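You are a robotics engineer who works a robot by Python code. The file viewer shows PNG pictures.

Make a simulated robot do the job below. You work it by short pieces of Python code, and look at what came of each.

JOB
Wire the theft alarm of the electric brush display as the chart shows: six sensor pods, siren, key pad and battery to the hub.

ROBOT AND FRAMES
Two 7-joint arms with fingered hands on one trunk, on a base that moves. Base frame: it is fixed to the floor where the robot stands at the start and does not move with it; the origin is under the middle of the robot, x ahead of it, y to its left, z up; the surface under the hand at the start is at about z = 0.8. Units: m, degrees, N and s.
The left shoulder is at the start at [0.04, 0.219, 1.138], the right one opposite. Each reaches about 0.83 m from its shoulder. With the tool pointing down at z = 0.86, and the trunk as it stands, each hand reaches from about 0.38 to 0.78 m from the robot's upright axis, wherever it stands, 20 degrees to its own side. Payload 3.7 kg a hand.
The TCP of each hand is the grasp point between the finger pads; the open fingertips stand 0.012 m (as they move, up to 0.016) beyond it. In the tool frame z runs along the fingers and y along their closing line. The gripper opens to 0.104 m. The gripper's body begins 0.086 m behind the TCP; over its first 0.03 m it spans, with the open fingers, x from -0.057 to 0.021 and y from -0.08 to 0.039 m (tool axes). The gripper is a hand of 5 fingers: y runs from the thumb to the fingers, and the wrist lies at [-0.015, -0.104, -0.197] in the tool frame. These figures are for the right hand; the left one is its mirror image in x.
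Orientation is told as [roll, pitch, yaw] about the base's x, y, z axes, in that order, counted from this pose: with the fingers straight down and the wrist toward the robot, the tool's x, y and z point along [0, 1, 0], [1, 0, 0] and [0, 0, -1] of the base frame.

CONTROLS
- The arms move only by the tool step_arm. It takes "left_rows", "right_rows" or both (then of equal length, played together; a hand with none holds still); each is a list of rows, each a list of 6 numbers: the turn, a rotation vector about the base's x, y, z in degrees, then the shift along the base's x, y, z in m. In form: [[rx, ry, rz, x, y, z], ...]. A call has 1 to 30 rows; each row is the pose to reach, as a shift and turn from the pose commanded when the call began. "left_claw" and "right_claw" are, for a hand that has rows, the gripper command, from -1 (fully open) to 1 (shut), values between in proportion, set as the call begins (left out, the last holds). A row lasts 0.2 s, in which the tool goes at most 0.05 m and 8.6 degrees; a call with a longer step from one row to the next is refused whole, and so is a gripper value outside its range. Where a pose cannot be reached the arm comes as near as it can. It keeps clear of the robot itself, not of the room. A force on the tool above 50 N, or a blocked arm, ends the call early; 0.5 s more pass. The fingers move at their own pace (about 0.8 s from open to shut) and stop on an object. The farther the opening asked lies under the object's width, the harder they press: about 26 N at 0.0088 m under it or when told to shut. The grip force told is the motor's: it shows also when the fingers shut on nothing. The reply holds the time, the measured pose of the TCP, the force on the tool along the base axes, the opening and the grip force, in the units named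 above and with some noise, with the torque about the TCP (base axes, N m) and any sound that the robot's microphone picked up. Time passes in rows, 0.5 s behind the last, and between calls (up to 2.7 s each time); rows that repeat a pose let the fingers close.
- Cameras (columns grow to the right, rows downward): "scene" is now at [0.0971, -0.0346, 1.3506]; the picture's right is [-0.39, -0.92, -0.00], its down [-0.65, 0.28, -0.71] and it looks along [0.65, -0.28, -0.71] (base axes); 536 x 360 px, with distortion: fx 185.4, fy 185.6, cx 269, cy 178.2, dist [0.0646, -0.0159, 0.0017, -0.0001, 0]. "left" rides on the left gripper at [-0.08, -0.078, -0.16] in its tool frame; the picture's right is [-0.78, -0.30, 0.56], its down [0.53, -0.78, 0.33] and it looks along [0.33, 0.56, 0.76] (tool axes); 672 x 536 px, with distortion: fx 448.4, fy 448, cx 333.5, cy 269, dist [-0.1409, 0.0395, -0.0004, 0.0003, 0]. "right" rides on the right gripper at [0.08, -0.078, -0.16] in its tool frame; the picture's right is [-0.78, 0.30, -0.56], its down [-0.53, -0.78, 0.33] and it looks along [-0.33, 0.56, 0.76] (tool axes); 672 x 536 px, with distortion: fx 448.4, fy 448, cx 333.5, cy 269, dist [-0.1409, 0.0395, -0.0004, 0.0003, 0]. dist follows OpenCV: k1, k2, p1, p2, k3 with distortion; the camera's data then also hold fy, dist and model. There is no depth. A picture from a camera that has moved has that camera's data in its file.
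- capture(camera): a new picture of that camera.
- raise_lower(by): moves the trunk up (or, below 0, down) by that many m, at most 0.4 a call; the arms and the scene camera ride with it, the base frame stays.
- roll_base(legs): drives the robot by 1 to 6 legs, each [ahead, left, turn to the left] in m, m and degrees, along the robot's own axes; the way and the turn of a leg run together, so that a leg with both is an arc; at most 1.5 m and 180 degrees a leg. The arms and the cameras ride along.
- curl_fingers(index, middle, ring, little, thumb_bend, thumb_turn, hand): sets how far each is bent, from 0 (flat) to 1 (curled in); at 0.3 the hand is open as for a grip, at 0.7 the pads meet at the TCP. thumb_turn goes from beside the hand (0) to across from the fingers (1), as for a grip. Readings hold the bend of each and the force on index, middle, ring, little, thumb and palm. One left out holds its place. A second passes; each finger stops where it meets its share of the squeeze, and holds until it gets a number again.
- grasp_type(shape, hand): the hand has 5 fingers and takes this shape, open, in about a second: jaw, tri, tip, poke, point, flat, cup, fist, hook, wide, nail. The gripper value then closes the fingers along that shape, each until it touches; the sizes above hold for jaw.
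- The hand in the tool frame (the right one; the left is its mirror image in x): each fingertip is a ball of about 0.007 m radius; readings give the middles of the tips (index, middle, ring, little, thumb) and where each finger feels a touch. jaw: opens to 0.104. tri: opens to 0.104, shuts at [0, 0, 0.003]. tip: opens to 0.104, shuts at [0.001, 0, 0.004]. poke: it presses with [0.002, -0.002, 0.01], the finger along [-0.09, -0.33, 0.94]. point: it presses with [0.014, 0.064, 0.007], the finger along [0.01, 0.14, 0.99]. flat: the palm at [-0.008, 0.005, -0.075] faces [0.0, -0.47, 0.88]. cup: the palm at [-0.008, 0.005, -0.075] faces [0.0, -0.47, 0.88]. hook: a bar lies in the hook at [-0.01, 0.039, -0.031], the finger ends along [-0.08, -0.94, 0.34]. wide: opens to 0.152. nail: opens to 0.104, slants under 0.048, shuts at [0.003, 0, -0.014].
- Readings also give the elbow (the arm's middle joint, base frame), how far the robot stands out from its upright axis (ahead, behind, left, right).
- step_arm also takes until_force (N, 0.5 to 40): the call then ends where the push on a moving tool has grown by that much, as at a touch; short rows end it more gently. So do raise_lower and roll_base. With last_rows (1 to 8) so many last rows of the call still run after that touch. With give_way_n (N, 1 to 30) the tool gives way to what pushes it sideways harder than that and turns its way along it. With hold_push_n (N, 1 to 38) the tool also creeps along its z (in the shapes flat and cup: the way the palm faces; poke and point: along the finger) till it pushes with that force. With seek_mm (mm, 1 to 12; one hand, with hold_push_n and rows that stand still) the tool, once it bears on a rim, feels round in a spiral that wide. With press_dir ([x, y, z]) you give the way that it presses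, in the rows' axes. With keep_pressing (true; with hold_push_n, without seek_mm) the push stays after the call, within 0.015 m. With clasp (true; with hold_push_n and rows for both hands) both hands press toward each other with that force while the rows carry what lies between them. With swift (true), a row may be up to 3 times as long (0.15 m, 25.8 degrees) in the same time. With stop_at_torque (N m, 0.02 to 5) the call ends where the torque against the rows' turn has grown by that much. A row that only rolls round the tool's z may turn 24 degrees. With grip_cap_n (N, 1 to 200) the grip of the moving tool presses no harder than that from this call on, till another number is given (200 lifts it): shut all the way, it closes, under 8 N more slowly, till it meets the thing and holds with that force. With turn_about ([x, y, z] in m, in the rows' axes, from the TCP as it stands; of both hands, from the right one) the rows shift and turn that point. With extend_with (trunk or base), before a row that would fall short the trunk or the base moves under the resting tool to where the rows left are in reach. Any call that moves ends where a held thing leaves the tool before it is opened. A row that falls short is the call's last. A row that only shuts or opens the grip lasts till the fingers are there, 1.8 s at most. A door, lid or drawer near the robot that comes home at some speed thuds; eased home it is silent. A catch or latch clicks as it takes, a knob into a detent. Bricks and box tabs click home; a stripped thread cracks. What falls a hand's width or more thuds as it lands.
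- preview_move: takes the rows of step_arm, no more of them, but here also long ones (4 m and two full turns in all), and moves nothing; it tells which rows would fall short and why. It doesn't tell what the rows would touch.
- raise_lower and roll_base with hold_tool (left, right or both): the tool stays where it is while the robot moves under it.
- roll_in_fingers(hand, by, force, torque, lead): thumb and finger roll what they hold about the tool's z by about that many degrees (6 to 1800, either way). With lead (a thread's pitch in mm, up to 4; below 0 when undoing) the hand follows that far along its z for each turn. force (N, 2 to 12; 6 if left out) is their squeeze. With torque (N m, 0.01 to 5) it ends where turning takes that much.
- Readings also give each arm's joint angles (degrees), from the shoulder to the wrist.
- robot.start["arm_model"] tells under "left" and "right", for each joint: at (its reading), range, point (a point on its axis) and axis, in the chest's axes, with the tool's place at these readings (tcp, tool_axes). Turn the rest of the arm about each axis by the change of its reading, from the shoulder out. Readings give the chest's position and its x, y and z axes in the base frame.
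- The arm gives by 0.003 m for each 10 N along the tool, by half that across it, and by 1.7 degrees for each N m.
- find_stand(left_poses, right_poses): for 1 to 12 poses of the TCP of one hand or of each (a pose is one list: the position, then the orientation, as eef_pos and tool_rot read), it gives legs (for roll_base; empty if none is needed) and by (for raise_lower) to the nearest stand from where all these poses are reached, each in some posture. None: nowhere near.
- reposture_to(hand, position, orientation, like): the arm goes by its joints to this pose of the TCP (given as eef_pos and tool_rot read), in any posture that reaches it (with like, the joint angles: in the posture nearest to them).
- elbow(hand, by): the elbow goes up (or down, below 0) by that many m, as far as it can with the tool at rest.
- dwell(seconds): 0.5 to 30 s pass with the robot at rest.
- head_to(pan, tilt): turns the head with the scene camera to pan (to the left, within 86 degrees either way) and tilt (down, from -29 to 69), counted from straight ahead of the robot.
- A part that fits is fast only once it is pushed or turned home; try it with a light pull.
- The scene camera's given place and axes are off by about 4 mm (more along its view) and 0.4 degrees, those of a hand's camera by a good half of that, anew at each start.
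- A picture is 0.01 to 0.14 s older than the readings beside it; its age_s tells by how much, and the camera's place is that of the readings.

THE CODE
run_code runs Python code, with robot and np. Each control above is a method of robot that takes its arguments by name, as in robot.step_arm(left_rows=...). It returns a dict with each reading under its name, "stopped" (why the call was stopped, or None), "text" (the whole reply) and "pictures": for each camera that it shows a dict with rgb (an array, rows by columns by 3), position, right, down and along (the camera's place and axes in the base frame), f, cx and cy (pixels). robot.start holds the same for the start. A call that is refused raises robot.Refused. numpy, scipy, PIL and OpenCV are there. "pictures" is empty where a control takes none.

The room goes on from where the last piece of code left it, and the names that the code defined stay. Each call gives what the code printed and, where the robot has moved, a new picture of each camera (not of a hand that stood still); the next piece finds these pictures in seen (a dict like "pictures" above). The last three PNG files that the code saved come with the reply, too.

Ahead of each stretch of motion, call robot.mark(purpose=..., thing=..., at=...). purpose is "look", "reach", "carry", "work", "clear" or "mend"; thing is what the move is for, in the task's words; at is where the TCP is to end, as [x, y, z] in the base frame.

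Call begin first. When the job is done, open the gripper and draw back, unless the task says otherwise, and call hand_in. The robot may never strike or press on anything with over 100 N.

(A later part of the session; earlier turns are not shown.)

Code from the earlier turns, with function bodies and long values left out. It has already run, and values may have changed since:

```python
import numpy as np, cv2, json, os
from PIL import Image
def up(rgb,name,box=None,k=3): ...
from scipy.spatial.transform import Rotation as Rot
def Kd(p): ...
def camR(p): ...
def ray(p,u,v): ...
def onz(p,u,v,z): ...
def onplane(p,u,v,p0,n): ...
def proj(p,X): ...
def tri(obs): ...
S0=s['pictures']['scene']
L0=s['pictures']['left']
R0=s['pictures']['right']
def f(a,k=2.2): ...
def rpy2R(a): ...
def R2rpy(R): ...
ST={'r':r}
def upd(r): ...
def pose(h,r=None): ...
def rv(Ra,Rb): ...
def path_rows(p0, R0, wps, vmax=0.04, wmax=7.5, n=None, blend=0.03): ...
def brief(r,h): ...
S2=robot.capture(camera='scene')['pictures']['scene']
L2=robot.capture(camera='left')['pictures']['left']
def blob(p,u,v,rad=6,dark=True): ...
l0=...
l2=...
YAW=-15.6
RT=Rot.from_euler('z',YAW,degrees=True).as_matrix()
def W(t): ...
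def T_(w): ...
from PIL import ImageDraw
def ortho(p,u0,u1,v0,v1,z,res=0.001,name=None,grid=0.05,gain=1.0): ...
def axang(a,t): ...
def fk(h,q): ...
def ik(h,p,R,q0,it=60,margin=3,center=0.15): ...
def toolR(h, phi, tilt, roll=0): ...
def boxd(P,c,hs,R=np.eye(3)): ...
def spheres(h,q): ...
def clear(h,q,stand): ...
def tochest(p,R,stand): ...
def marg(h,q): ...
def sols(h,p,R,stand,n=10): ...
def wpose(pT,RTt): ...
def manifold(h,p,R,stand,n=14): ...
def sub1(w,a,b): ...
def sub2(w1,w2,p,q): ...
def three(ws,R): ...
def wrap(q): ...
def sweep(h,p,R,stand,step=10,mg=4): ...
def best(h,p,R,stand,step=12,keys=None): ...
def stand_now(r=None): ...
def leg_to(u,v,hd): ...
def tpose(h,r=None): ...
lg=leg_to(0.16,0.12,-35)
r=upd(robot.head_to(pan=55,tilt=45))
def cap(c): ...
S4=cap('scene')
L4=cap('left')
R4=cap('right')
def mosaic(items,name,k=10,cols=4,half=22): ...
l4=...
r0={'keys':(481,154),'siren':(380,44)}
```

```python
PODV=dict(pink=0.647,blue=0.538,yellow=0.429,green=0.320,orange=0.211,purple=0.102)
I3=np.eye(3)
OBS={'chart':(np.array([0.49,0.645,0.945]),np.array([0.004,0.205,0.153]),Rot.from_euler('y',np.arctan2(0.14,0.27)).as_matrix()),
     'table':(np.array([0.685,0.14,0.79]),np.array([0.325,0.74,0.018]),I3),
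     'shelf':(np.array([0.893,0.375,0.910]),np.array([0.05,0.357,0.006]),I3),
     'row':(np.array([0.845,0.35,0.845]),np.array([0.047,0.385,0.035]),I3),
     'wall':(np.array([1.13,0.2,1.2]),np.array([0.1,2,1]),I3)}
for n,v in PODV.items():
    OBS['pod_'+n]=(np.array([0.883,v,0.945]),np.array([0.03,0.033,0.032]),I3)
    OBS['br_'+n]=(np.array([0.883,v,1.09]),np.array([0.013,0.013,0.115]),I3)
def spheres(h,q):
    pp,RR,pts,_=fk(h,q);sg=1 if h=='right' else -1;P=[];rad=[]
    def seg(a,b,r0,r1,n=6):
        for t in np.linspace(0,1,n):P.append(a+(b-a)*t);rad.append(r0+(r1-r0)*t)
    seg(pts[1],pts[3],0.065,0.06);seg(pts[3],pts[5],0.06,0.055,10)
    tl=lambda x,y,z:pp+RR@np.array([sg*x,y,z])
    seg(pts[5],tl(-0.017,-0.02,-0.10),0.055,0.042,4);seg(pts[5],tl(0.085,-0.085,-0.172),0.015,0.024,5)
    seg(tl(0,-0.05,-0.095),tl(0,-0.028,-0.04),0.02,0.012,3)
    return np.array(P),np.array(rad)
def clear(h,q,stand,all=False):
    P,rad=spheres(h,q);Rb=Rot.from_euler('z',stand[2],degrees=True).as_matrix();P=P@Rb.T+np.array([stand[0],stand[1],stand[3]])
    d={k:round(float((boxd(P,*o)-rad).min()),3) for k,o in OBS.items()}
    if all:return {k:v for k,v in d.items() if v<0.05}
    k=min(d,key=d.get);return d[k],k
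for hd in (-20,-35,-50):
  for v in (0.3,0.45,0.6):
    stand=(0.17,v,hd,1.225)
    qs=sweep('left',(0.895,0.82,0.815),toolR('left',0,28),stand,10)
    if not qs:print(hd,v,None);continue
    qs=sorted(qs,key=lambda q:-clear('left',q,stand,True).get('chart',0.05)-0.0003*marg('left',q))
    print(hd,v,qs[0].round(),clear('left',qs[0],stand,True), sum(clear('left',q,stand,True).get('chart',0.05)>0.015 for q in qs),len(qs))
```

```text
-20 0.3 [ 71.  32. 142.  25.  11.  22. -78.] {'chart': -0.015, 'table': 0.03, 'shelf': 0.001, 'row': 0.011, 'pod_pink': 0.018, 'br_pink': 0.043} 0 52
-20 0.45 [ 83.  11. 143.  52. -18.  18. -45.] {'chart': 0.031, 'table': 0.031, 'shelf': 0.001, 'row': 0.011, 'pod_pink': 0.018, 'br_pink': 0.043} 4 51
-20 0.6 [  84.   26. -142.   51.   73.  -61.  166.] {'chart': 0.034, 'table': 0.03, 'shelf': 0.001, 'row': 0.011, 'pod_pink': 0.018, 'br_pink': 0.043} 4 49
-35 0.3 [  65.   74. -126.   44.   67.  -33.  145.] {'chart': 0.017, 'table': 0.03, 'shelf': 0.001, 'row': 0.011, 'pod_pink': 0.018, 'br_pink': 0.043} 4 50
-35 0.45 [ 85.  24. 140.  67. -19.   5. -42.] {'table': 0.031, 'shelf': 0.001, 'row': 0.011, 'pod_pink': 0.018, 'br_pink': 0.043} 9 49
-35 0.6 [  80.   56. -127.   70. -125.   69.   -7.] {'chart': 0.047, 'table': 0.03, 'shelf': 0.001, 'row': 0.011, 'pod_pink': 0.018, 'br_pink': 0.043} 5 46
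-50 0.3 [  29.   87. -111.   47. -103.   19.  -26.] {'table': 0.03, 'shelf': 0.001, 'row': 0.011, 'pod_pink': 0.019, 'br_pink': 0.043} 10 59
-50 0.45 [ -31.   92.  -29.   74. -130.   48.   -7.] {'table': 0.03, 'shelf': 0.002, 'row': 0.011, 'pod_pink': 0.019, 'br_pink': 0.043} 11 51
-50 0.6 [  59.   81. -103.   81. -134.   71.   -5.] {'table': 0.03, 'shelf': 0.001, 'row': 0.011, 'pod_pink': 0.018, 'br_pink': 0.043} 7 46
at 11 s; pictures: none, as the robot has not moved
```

```python
def elbow_of(h,q,stand):
    _,_,pts,_=fk(h,q);Rb=Rot.from_euler('z',stand[2],degrees=True).as_matrix();return Rb@pts[3]+np.array([stand[0],stand[1],stand[3]])
def listsol(h,p,R,stand,step=20,neg=False):
    for q in sweep(h,p,R,stand,step):
        if q[1]<-10 or q[2]>60:continue
        print('  ',q.round(),'elb',elbow_of(h,q,stand).round(2),clear(h,q,stand,True).get('chart'))
stand=(0.165,0.42,-45,1.225)
for nm,pp,ph in [('blue',(0.875,0.85,0.815),0),('look',(0.72,0.72,1.1),0),('hk',(0.77,0.2,0.835),0),('h2',(0.77,0.455,0.835),0)]:
    print(nm);listsol('left',pp,toolR('left',ph,28),stand)
```

```text
blue
   [-36.  64.  20.  70.  25. -62. 139.] elb [0.51 0.8  1.11] -0.056
   [ -36.   64.   20.   70. -155.   62.  -41.] elb [0.51 0.8  1.11] -0.056
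   [-44.  75.  11.  70.  35. -56. 151.] elb [0.54 0.8  1.15] -0.015
   [ -44.   75.   11.   70. -145.   56.  -29.] elb [0.54 0.8  1.15] -0.015
   [-51.  86.   0.  70.  44. -48. 162.] elb [0.57 0.78 1.19] 0.025
   [ -51.   86.    0.   70. -136.   48.  -18.] elb [0.57 0.78 1.19] 0.025
   [  3.  31.  59.  70. -19. -64.  88.] elb [0.49 0.66 0.96] -0.056
   [ -8.  37.  49.  70.  -8. -67. 101.] elb [0.48 0.71 0.98] -0.062
   [-18.  45.  39.  70.   4. -68. 113.] elb [0.48 0.75 1.02] -0.05
   [ 162.  135. -141.   70.    4.  -68.  113.] elb [0.48 0.75 1.02] -0.05
   [-27.  54.  29.  70.  15. -66. 126.] elb [0.49 0.78 1.06] -0.054
look
   [  73.  123.  -71.  134.   58. -105.  151.] elb [0.44 0.85 1.28] None
   [  73.  123.  -71.  134. -122.  105.  -29.] elb [0.44 0.85 1.28] None
   [ 47. 131. -59. 134.  66. -89. 160.] elb [0.43 0.82 1.37] None
   [  47.  131.  -59.  134. -114.   89.  -20.] elb [0.43 0.82 1.37] None
   [ 26. 141. -54. 134.  71. -71. 167.] elb [0.43 0.77 1.44] None
   [  26.  141.  -54.  134. -109.   71.  -13.] elb [0.43 0.77 1.44] None
   [  40.   18.   57.  134.  -55. -111.   32.] elb [0.57 0.49 1.01] -0.049
   [  40.   18.   57.  134.  125.  111. -148.] elb [0.57 0.49 1.01] -0.049
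hk
   [  65.    6.  -80.   34. -144.  104.   -7.] elb [0.56 0.36 1.09] 0.007
   [  70.    7. -100.   34. -124.  100.   -2.] elb [0.57 0.35 1.12] 0.019
   [  76.    5. -119.   34. -104.   94.   -0.] elb [0.57 0.34 1.14] 0.037
   [  80.    1. -139.   34.  -85.   88.    0.] elb [0.56 0.33 1.15] None
   [  51.   -9.   -2.   34.  -46. -102.  151.] elb [0.49 0.33 1.05] 0.043
   [ 51.  -9.  -2.  34. 134. 102. -29.] elb [0.49 0.33 1.05] 0.043
   [  52.   -4.  -21.   34.  -26. -106.  155.] elb [0.51 0.34 1.05] 0.026
   [ 52.  -4. -21.  34. 154. 106. -25.] elb [0.51 0.34 1.05] 0.026
   [  55.    1.  -41.   34.   -5. -107.  161.] elb [0.53 0.35 1.06] 0.013
   [  59.    5.  -60.   34.   16. -107.  168.] elb [0.55 0.36 1.07] 0.006
h2
   [  50.   57.  -79.   97. -140.  109.    7.] elb [0.63 0.62 1.11] -0.01
   [  76.   55. -114.   97.   55.  -97. -162.] elb [0.66 0.59 1.17] 0.04
   [  76.   55. -114.   97. -125.   97.   18.] elb [0.66 0.59 1.17] 0.041
   [  94.   46. -142.   97.   68.  -84. -155.] elb [0.67 0.54 1.22] 0.046
   [  94.   46. -142.   97. -112.   84.   25.] elb [0.67 0.54 1.22] 0.046
   [ 14.  -4.  19.  97. -54. -98. 112.] elb [0.41 0.47 0.92] -0.048
   [ 14.  -4.  19.  97. 126.  98. -68.] elb [0.41 0.47 0.92] -0.048
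   [  11.   10.    5.   97.  -39. -110.  123.] elb [0.45 0.53 0.92] -0.056
   [ 11.  10.   5.  97. 141. 110. -57.] elb [0.45 0.53 0.92] -0.056
at 11 s; pictures: none, as the robot has not moved
```

```python
def fam(q): return q[0]>10 and q[2]<-40 and q[5]<0
for hd in (-25,-35,-45,-55):
  for v in (0.25,0.33,0.41,0.49):
    stand=(0.175,v,hd,1.228)
    qs=[q for q in sweep('left',(0.875,0.85,0.815),toolR('left',0,25),stand,5,mg=2) if fam(q)]
    if not qs:print(hd,v,None);continue
    c=[clear('left',q,stand,True).get('chart',0.05) for q in qs];i=int(np.argmax([min(a,0.04)+0.0005*min(20,marg('left',q)) for a,q in zip(c,qs)]))
    print(hd,v,qs[i].round(),c[i],elbow_of('left',qs[i],stand).round(2),sum(a>0.015 for a in c),len(qs))
```

```text
-25 0.25 None
-25 0.33 [  78.   61. -142.   44.   73.  -35.  142.] 0.014 [0.56 0.69 1.18] 0 13
-25 0.41 [  83.   60. -140.   58.   61.  -47.  155.] 0.027 [0.57 0.76 1.19] 2 12
-25 0.49 [  88.   52. -144.   65.   62.  -54.  164.] 0.043 [0.59 0.81 1.2 ] 4 14
-35 0.25 [  47.   70. -125.   21.  113.  -24.  106.] -0.01 [0.57 0.6  1.13] 0 15
-35 0.33 [  74.   77. -136.   52.   65.  -34.  147.] 0.027 [0.57 0.7  1.19] 2 7
-35 0.41 [  83.   76. -138.   65.   54.  -47.  159.] 0.037 [0.58 0.77 1.2 ] 3 7
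-35 0.49 [  79.   73. -127.   73.   50.  -59.  164.] 0.039 [0.59 0.83 1.2 ] 4 8
-45 0.25 [  22.   76. -120.   22.  146.  -18.   92.] 0.005 [0.59 0.58 1.14] 0 7
-45 0.33 [ 30.  89. -99.  54.  65. -29. 152.] 0.043 [0.59 0.68 1.2 ] 1 8
-45 0.41 [ 156.  130. -145.   69.   11.  -68.  116.] -0.05 [0.49 0.76 1.04] 0 5
-45 0.49 [ 10.  87. -58.  78.  45. -59. 165.] 0.043 [0.59 0.83 1.2 ] 2 2
-55 0.25 None
-55 0.33 [  43.   89. -142.   52.   81.  -11.  162.] 0.05 [0.64 0.61 1.21] 1 20
-55 0.41 [  74.  101. -141.   69.   52.  -37.  166.] 0.05 [0.61 0.73 1.23] 3 18
-55 0.49 [  91.  103. -142.   80.   44.  -54.  167.] 0.05 [0.6  0.81 1.21] 2 12
at 11 s; pictures: none, as the robot has not moved
```

```python
robot.mark(purpose="reach", thing="blue lead", at=[float(a) for a in W((0.62,0.47,1.26))])
r=upd(robot.raise_lower(by=0.09));brief(r,'left');print(r['trunk travel left (down, up)'],r['chest position'])
lg=leg_to(0.17,0.37,-36);print(lg)
r=upd(robot.roll_base(legs=[lg]));brief(r,'left');print(stand_now(),tpose('left')[0])
r=upd(robot.grasp_type(shape='tip',hand='left'));print(r['left_fingertips'],r['left_bend'],r['left_gripper_width'])
S5=cap('scene');L5=cap('left')
up(S5['rgb'],'a.png',None,3);up(L5['rgb'],'b.png',None,2.2)
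```

```text
t 12.2 stop: None | left [0.6375, 0.0646, 1.2595] [0.0, -0.1, -50.1] F [-0.4, 0.4, 0.0] M [-0.02, -0.01, -0.02] w 0.1037 gf 0.1 ff [0.1, 0.0, 0.0, 0.0, 0.0, 0.0] q [106.1, 84.5, -48.5, 127.1, 101.2, -107.5, 43.7]
[-0.466, 0.006] [0.1848, 0.0765, 1.2294]
[-0.13520726802690133, 0.20929940291314386, -1.5999999999999943]
 t 14.6 stop: None | left [0.7232, 0.2935, 1.2602] [-0.2, -0.1, -52.1] F [0.2, -0.8, 0.2] M [-0.02, 0.02, -0.02] w 0.1037 gf 0.1 ff [0.1, 0.1, 0.0, 0.1, 0.0, 0.1] q [106.2, 84.4, -48.5, 127.0, 101.2, -107.6, 43.7]
(np.float64(0.17258608720927657), np.float64(0.3810486747146511), -36.8, np.float64(1.2273999999999998)) [0.6176 0.4772 1.2602]
[[-0.0017, 0.0581, 0.0029], [0.0094, -0.0029, -0.0452], [0.0261, -0.0065, -0.0501], [0.037, -0.0083, -0.0549], [-0.0002, -0.0583, 0.0022]] [0.31, 0.92, 0.92, 0.92, 0.3, 0.97] 0.1029
at 15 s; pictures: scene, right, left, a.png, b.png
```

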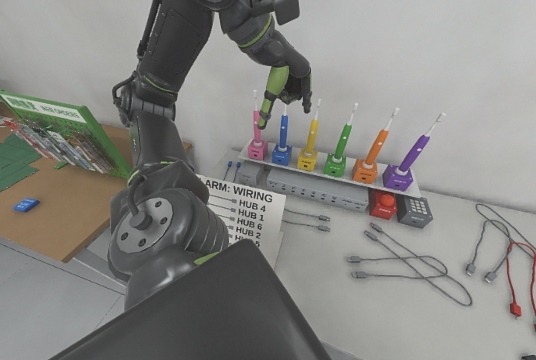

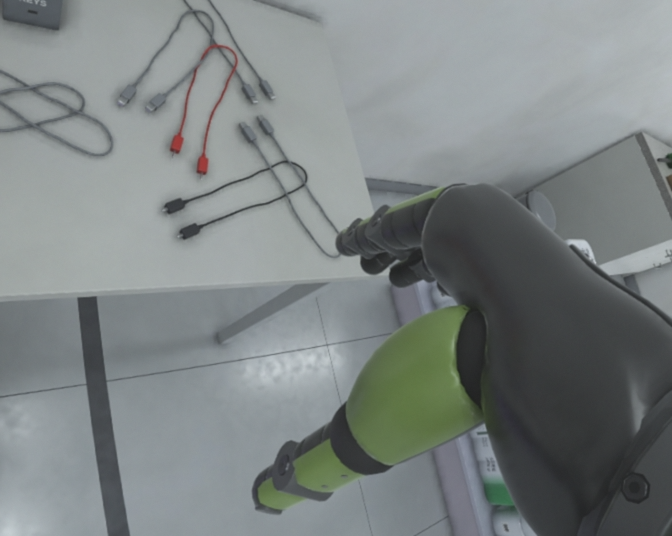

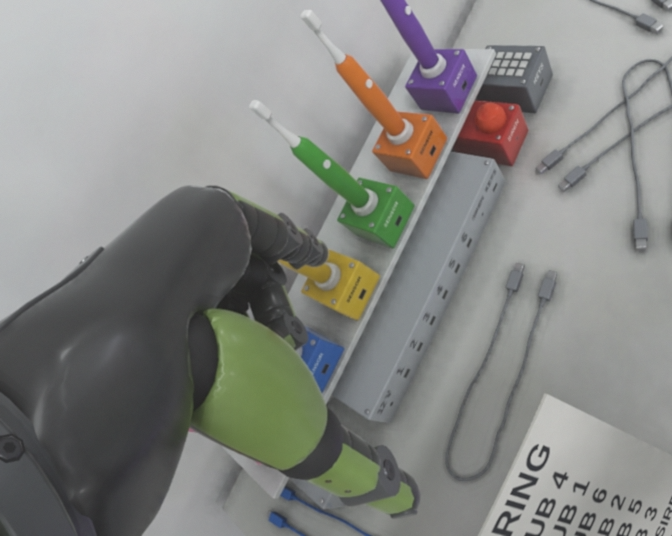

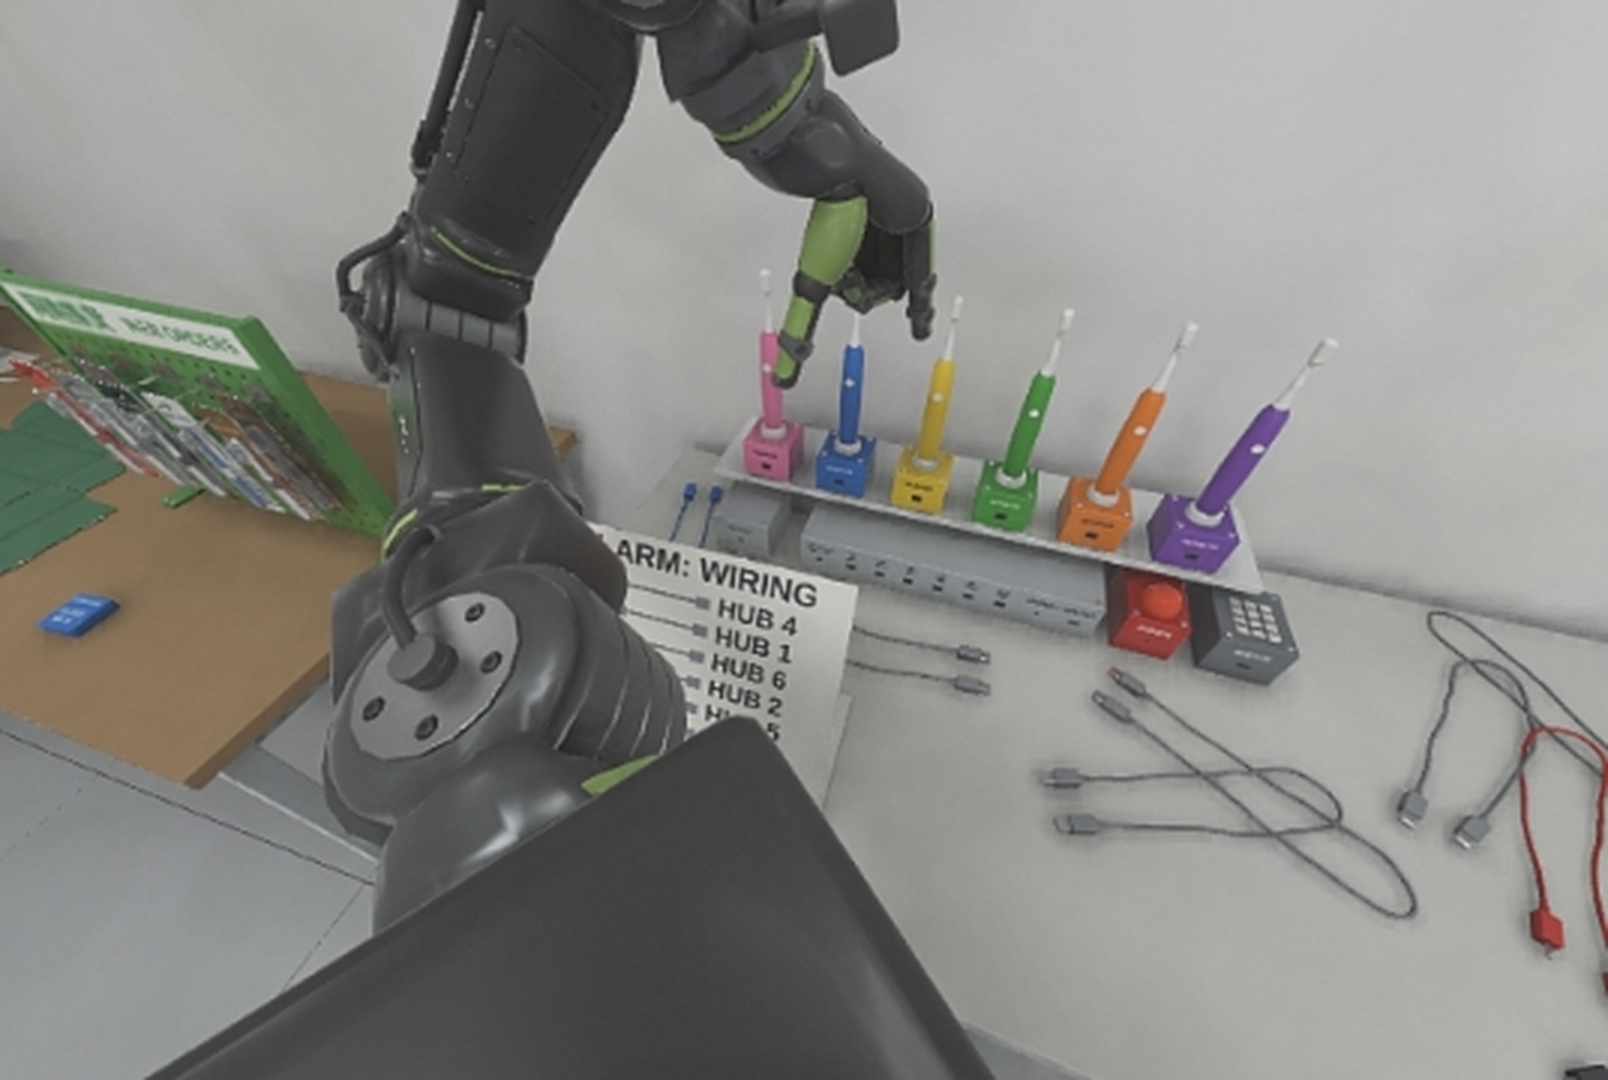

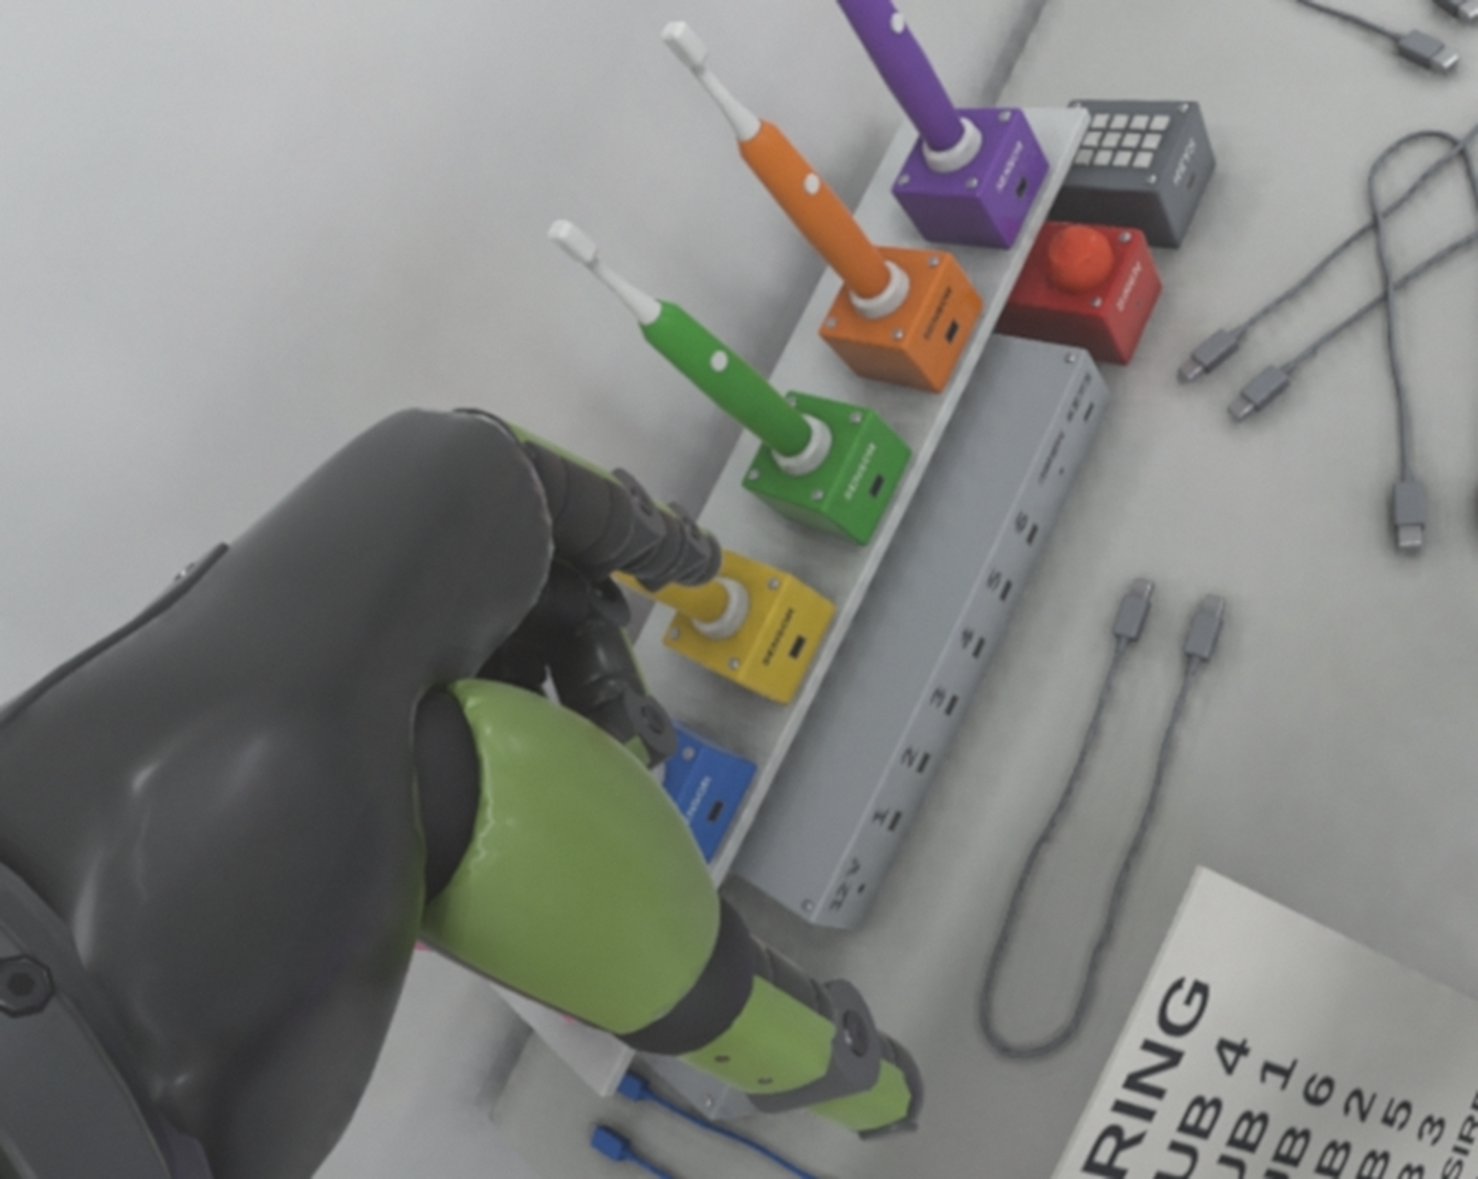

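```python
for n,a,b in [('blue outer',(610,1143),(689,492)),('blue inner',(630,1087),(715,493)),('shelfFL',(610,1092),(714,470)),('chartTR',(1198,867),(857,589))]:
    X,e=tri([(L5,*f(a)),(S5,*f(b,3))]);print(n,T_(X),e,T_(onz(L5,*f(a),0.815)),T_(onz(S5,*f(b,3),0.815)))
print('shelfFL',T_(tri([(L5,*f((610,1092))),(L2,*f((538,181))),(L0,*f((171,512)))])[0]))
X,e=tri([(L5,*f((1198,867))),(L2,*f((740,71)))]);print('chartTR',T_(X),e)
print('chartTL',T_(onz(L2,*f((236,427)),X[2])),T_(onz(S4,*f((238,345),3),X[2])))
a=ortho(S5,0.7,1.05,0.6,0.95,0.815,0.0005);b=ortho(L5,0.7,1.05,0.6,0.95,0.815,0.0005)
Image.fromarray(np.hstack([a,b])).save('a.png')
```

```text
blue outer [0.878  0.8038 0.8327] [0.0029, 0.0029] [0.8891 0.8108 0.815 ] [0.8962 0.8192 0.815 ]
blue inner [0.8758 0.7543 0.8461] [0.0023, 0.0023] [0.8959 0.7678 0.815 ] [0.9079 0.7758 0.815 ]
shelfFL [0.8273 0.7195 0.9382] [0.0037, 0.0037] [0.9095 0.7818 0.815 ] [0.965  0.8045 0.815 ]
chartTR [0.5722 0.4494 1.0688] [0.0012, 0.0012] [0.6205 0.4428 0.815 ] [0.7791 0.4894 0.815 ]
shelfFL [0.845  0.7286 0.9139]
chartTR [0.5742 0.4467 1.0629] [0.0015, 0.0015]
chartTL [0.562  0.8629 1.0629] [0.5774 0.8925 1.0629]
at 15 s; pictures: a.png
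```

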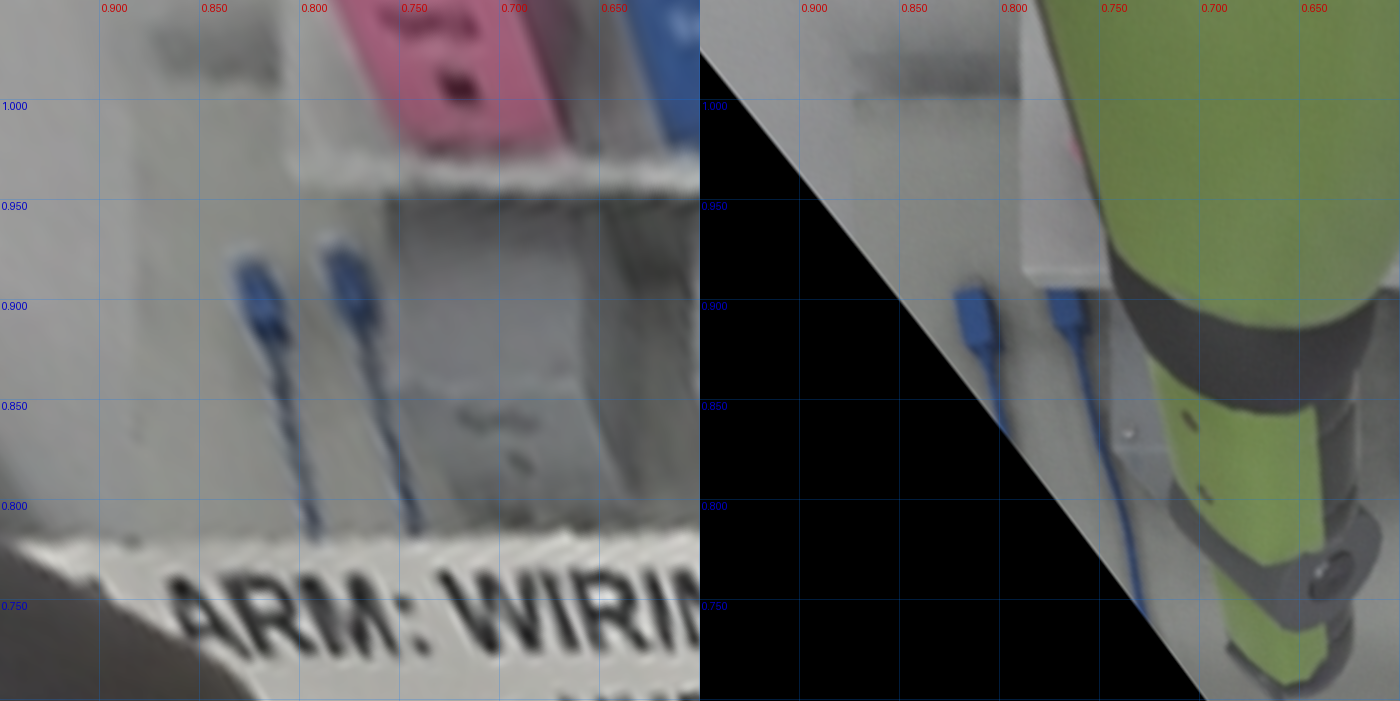

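```python
OBS['chart']=(np.array([0.497,0.65,0.94]),np.array([0.004,0.208,0.15]),Rot.from_euler('y',np.arctan2(0.15,0.255)).as_matrix())
OBS['row']=(np.array([0.845,0.345,0.845]),np.array([0.047,0.377,0.035]),I3)
OBS['shelf']=(np.array([0.895,0.374,0.910]),np.array([0.05,0.356,0.006]),I3)
def claw(w): return float(np.clip(1-2*w/0.104,-1,1))
def trows(h,wps,**k):
    p0,R0_=pose(h);return path_rows(p0,R0_,[(W(a),RT@b) for a,b in wps],**k)
def simrows(h,rows,show=True,center=0.0,q=None,every=3):
    p0,R0_=pose(h);st=stand_now();q=np.array(ST['r'][h+'_joint angles'],float) if q is None else q;worst=(1,'')
    for i,rw in enumerate(rows):
        pT=T_(p0+rw[3:]);RTt=RT.T@Rot.from_rotvec(rw[:3],degrees=True).as_matrix()@R0_
        q,e=ik(h,*tochest(pT,RTt,st),q,it=12,center=center,margin=2);c=clear(h,q,st)
        worst=min(worst,c)
        if show and (i%every==0 or i==len(rows)-1 or e>0.002):print(i,pT.round(3),q.round(),round(e,4),'elb',elbow_of(h,q,st).round(2),clear(h,q,st,True))
    return q,worst
def status(h):
    r=ST['r'];q=np.array(r[h+'_joint angles']);st=stand_now();p_,R_=tpose(h)
    print(' T',p_,'ptr',ptr(h,R_).round(1),'elb',T_(r[h+'_elbow']).round(3),clear(h,q,st,True))
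def ptr(h,R_):
    # phi,tilt,roll with R = Rz(phi) Rx(roll) Ry(-tilt) toolR(0,0)
    a=Rot.from_matrix(R_@toolR(h,0,0).T).as_euler('ZXY',degrees=True);return np.array([a[0],-a[2],a[1]])
print(ptr('left',toolR('left',-10,28,5)))
wps=[((0.76,0.76,1.16),toolR('left',-10,28)),((0.83,0.81,1.0),toolR('left',-10,28)),((0.892,0.813,0.82),toolR('left',-10,28))]
rows=trows('left',wps);print(len(rows));simrows('left',rows,every=2)
print(robot.preview_move(left_rows=rows)['text'])
```

```text
[-10.  28.   5.]
27
0 [0.62  0.48  1.259] [ 106.   86.  -49.  127.  100. -108.   45.] 0.0 elb [0.55 0.76 1.25] {}
2 [0.636 0.511 1.248] [ 105.   94.  -49.  130.   96. -106.   50.] 0.0 elb [0.52 0.79 1.24] {}
4 [0.654 0.547 1.235] [ 104.  102.  -51.  133.   89. -103.   56.] 0.0 elb [0.48 0.82 1.23] {}
6 [0.671 0.582 1.223] [ 103.  109.  -55.  134.   82. -101.   64.] 0.0 elb [0.45 0.83 1.22] {}
8 [0.689 0.618 1.21 ] [101. 114. -58. 134.  75. -99.  73.] 0.0 elb [0.42 0.84 1.22] {}
10 [0.707 0.654 1.197] [100. 117. -62. 133.  67. -99.  84.] 0.0 elb [0.41 0.84 1.22] {}
12 [0.725 0.69  1.185] [  98.  118.  -66.  130.   60. -100.   95.] 0.0 elb [0.4  0.84 1.22] {}
14 [0.743 0.725 1.172] [  97.  117.  -70.  125.   55. -102.  106.] 0.0 elb [0.41 0.84 1.22] {}
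16 [0.765 0.763 1.147] [  95.  116.  -76.  118.   51. -101.  117.] 0.0 elb [0.42 0.84 1.22] {}
18 [0.796 0.786 1.077] [ 93. 116. -89. 111.  46. -86. 122.] 0.0 elb [0.42 0.84 1.22] {}
20 [0.827 0.807 1.007] [  92.  112. -101.  102.   42.  -73.  127.] 0.0 elb [0.44 0.83 1.22] {}
22 [0.853 0.811 0.933] [  90.  103. -114.   91.   39.  -61.  138.] 0.0 elb [0.48 0.82 1.22] {'chart': 0.038}
24 [0.879 0.812 0.858] [  85.   90. -128.   76.   40.  -47.  152.] 0.0 elb [0.54 0.78 1.21] {'chart': 0.029, 'shelf': 0.032, 'br_pink': 0.047}
26 [0.892 0.813 0.82 ] [  78.   81. -133.   66.   44.  -39.  159.] 0.0 elb [0.57 0.75 1.2 ] {'chart': 0.029, 'table': 0.035, 'shelf': 0.016, 'row': 0.029, 'pod_pink': 0.036, 'br_pink': 0.046}
every row is in reach
left fingertips at the last pose, as now bent (base frame): [[1.104, 0.594, 0.818], [1.049, 0.553, 0.857], [1.032, 0.557, 0.852], [1.02, 0.56, 0.852], [1.053, 0.489, 0.818]]
at 15 s; pictures: scene
```

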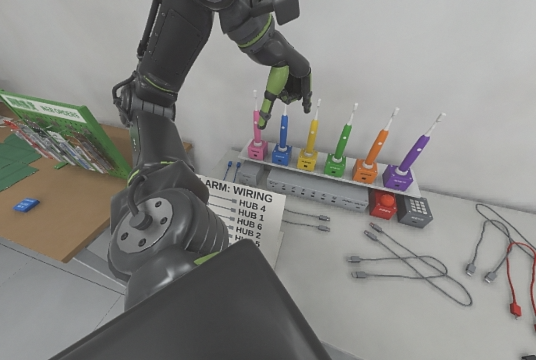

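```python
def mark(purpose,thing,pT): robot.mark(purpose=purpose,thing=thing,at=[float(a) for a in W(pT)])
def run(h,rows,w=None,**k):
    a={h+'_rows':rows}
    if w is not None:a[h+'_claw']=claw(w)
    r=upd(robot.step_arm(**a,**k));brief(r,h);status(h);return r
rows=trows('left',[((0.76,0.76,1.16),toolR('left',-10,28))]);print(len(rows));print(simrows('left',rows,show=False))
mark('reach','blue lead',(0.76,0.76,1.16))
r=run('left',rows,w=0.036);print(r['left_fingertips'])
L6=cap('left');up(L6['rgb'],'a.png',None,2.2)
```

```text
18
(array([  95.6907,  115.2554,  -73.2656,  118.3727,   51.6103, -103.6545,  116.1156]), (0.115, 'chart'))
 t 20.1 stop: None | left [0.9362, 0.5282, 1.1601] [-28.1, 0.1, 64.3] F [-0.1, -0.7, -1.4] M [0.04, -0.04, 0.0] w 0.0369 gf 0.0 ff [0.0, 0.1, 0.1, 0.0, 0.0, 0.0] q [95.0, 115.1, -72.7, 118.3, 52.0, -103.3, 116.2]
   > left joints allow a turn about the tool's z of: [270.0, -70.0]
 T [0.7597 0.7605 1.1601] ptr [-10.1  28.1  -0.1] elb [0.419 0.841 1.225] {}
[[0.0, 0.0253, 0.0041], [0.009, -0.003, -0.0473], [0.0243, -0.0068, -0.0548], [0.0356, -0.0073, -0.0621], [-0.0006, -0.026, 0.003]]
at 20 s; pictures: scene, left, a.png
```

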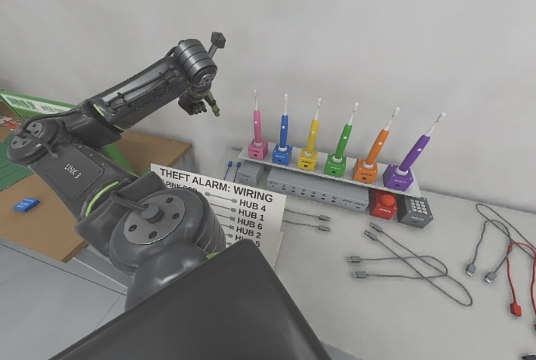

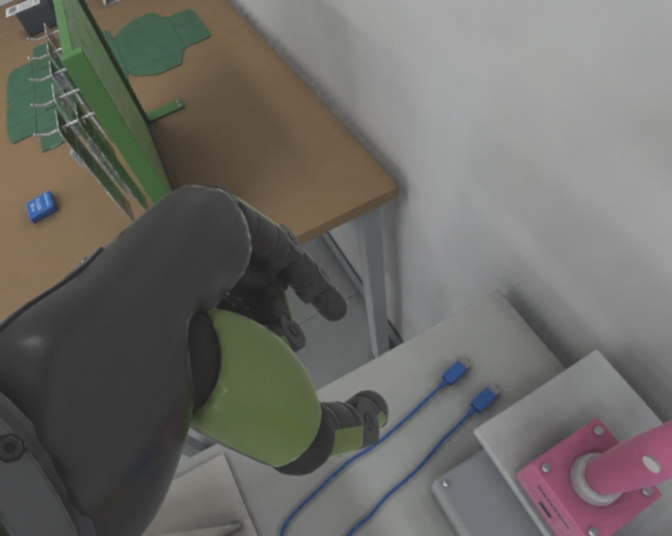

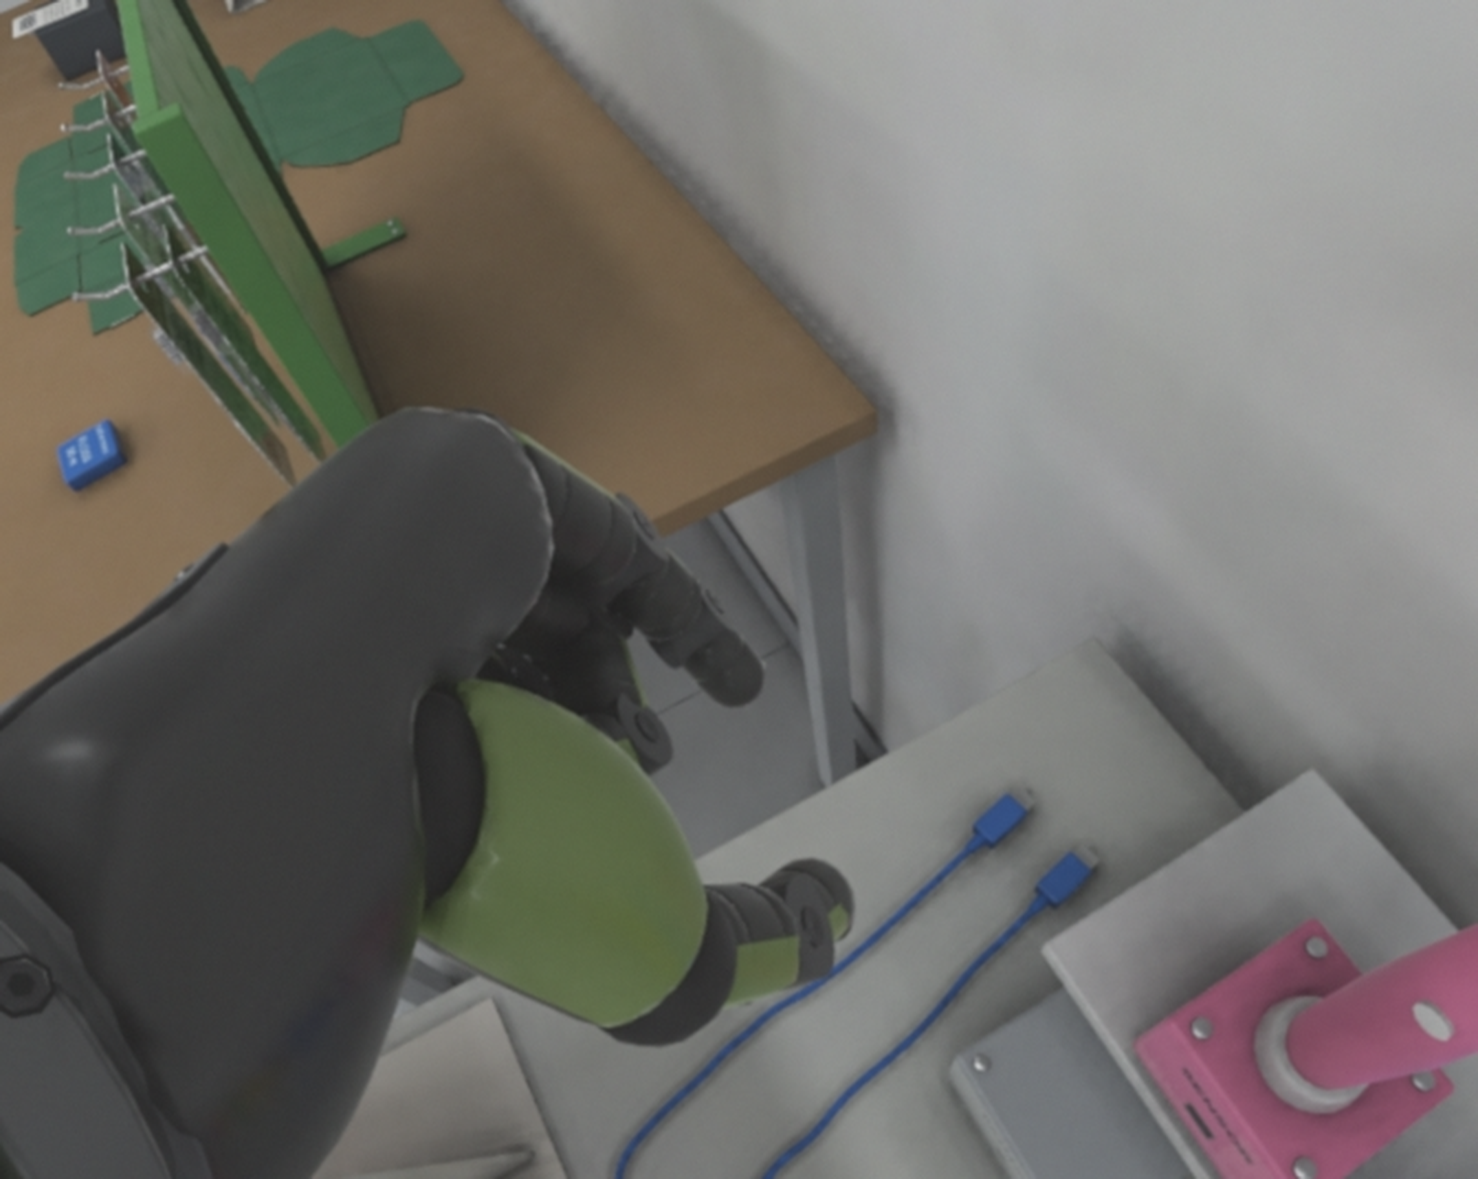

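```python
def tag(p_,h): 
    p_['tool']=pose(h);p_['tips']=np.array(ST['r'][h+'_fingertips']);p_['hand']=h;return p_
tag(L6,'left')
pp,RR=L6['tool'];print('cam in tool',RR.T@(L6['position']-pp));print(RR.T@camR(L6))
def crop(p_,c,half,k,gain=True):
    t=cv2.getRectSubPix(p_['rgb'],(2*half+1,2*half+1),(float(c[0]),float(c[1])))
    t=cv2.resize(t,None,fx=k,fy=k,interpolation=cv2.INTER_CUBIC).astype(float)
    if gain:
        lo,hi=np.percentile(t,0.1),np.percentile(t,99.9);t=255*np.clip((t-lo)/(hi-lo),0,1)**0.8
    I=Image.fromarray(t.astype('u1'));m=lambda a:((a[0]-c[0]+half+.5)*k-.5,(a[1]-c[1]+half+.5)*k-.5)
    return I,m
I,m=crop(L6,(360,360),80,7);D=ImageDraw.Draw(I)
for i in(0,4):
    X=pp+RR@L6['tips'][i];a=proj(L6,X)[0];rad=448*0.007/np.linalg.norm(X-L6['position'])*7;x,y=m(a);D.ellipse([x-rad,y-rad,x+rad,y+rad],outline='red');print(a)
I.save('a.png')
for n,obs in dict(outer=[(L6,(999,819)),(L5,(609,1141))],shelfFL=[(L6,(1043,948)),(L5,(610,1092)),(L2,(538,181)),(L0,(171,512))],batscrew=[(L6,(981,1063)),(L5,(710,1103))],pink=[(L6,(1199,1120)),(L2,(593,107)),(L0,(199,456))],tabBL=[(L6,(1093,637)),(L5,(490,1118))]).items():
    X,e=tri([(p_,*f(a)) for p_,a in obs]);print(n,T_(X),e)
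ortho(L6,0.75,0.96,0.68,0.89,0.817,0.0002,'b.png',0.02)
```

```text
cam in tool [-0.0795 -0.0779 -0.1603]
[[-0.7763  0.5353  0.3328]
 [-0.296  -0.7758  0.5572]
 [ 0.5566  0.334   0.7608]]
[331.8521 306.2418]
[368.6549 407.9968]
outer [0.9023 0.8195 0.7979] [0.0011, 0.0011]
shelfFL [0.8499 0.733  0.9105] [0.0027, 0.0037, 0.0009, 0.0023]
batscrew [0.8104 0.7136 0.8586] [0.0026, 0.0026]
pink [0.8561 0.6501 0.9355] [0.0017, 0.0019, 0.0024]
tabBL [1.0259 0.8913 0.786 ] [0.0021, 0.0021]
at 20 s; pictures: a.png, b.png
```

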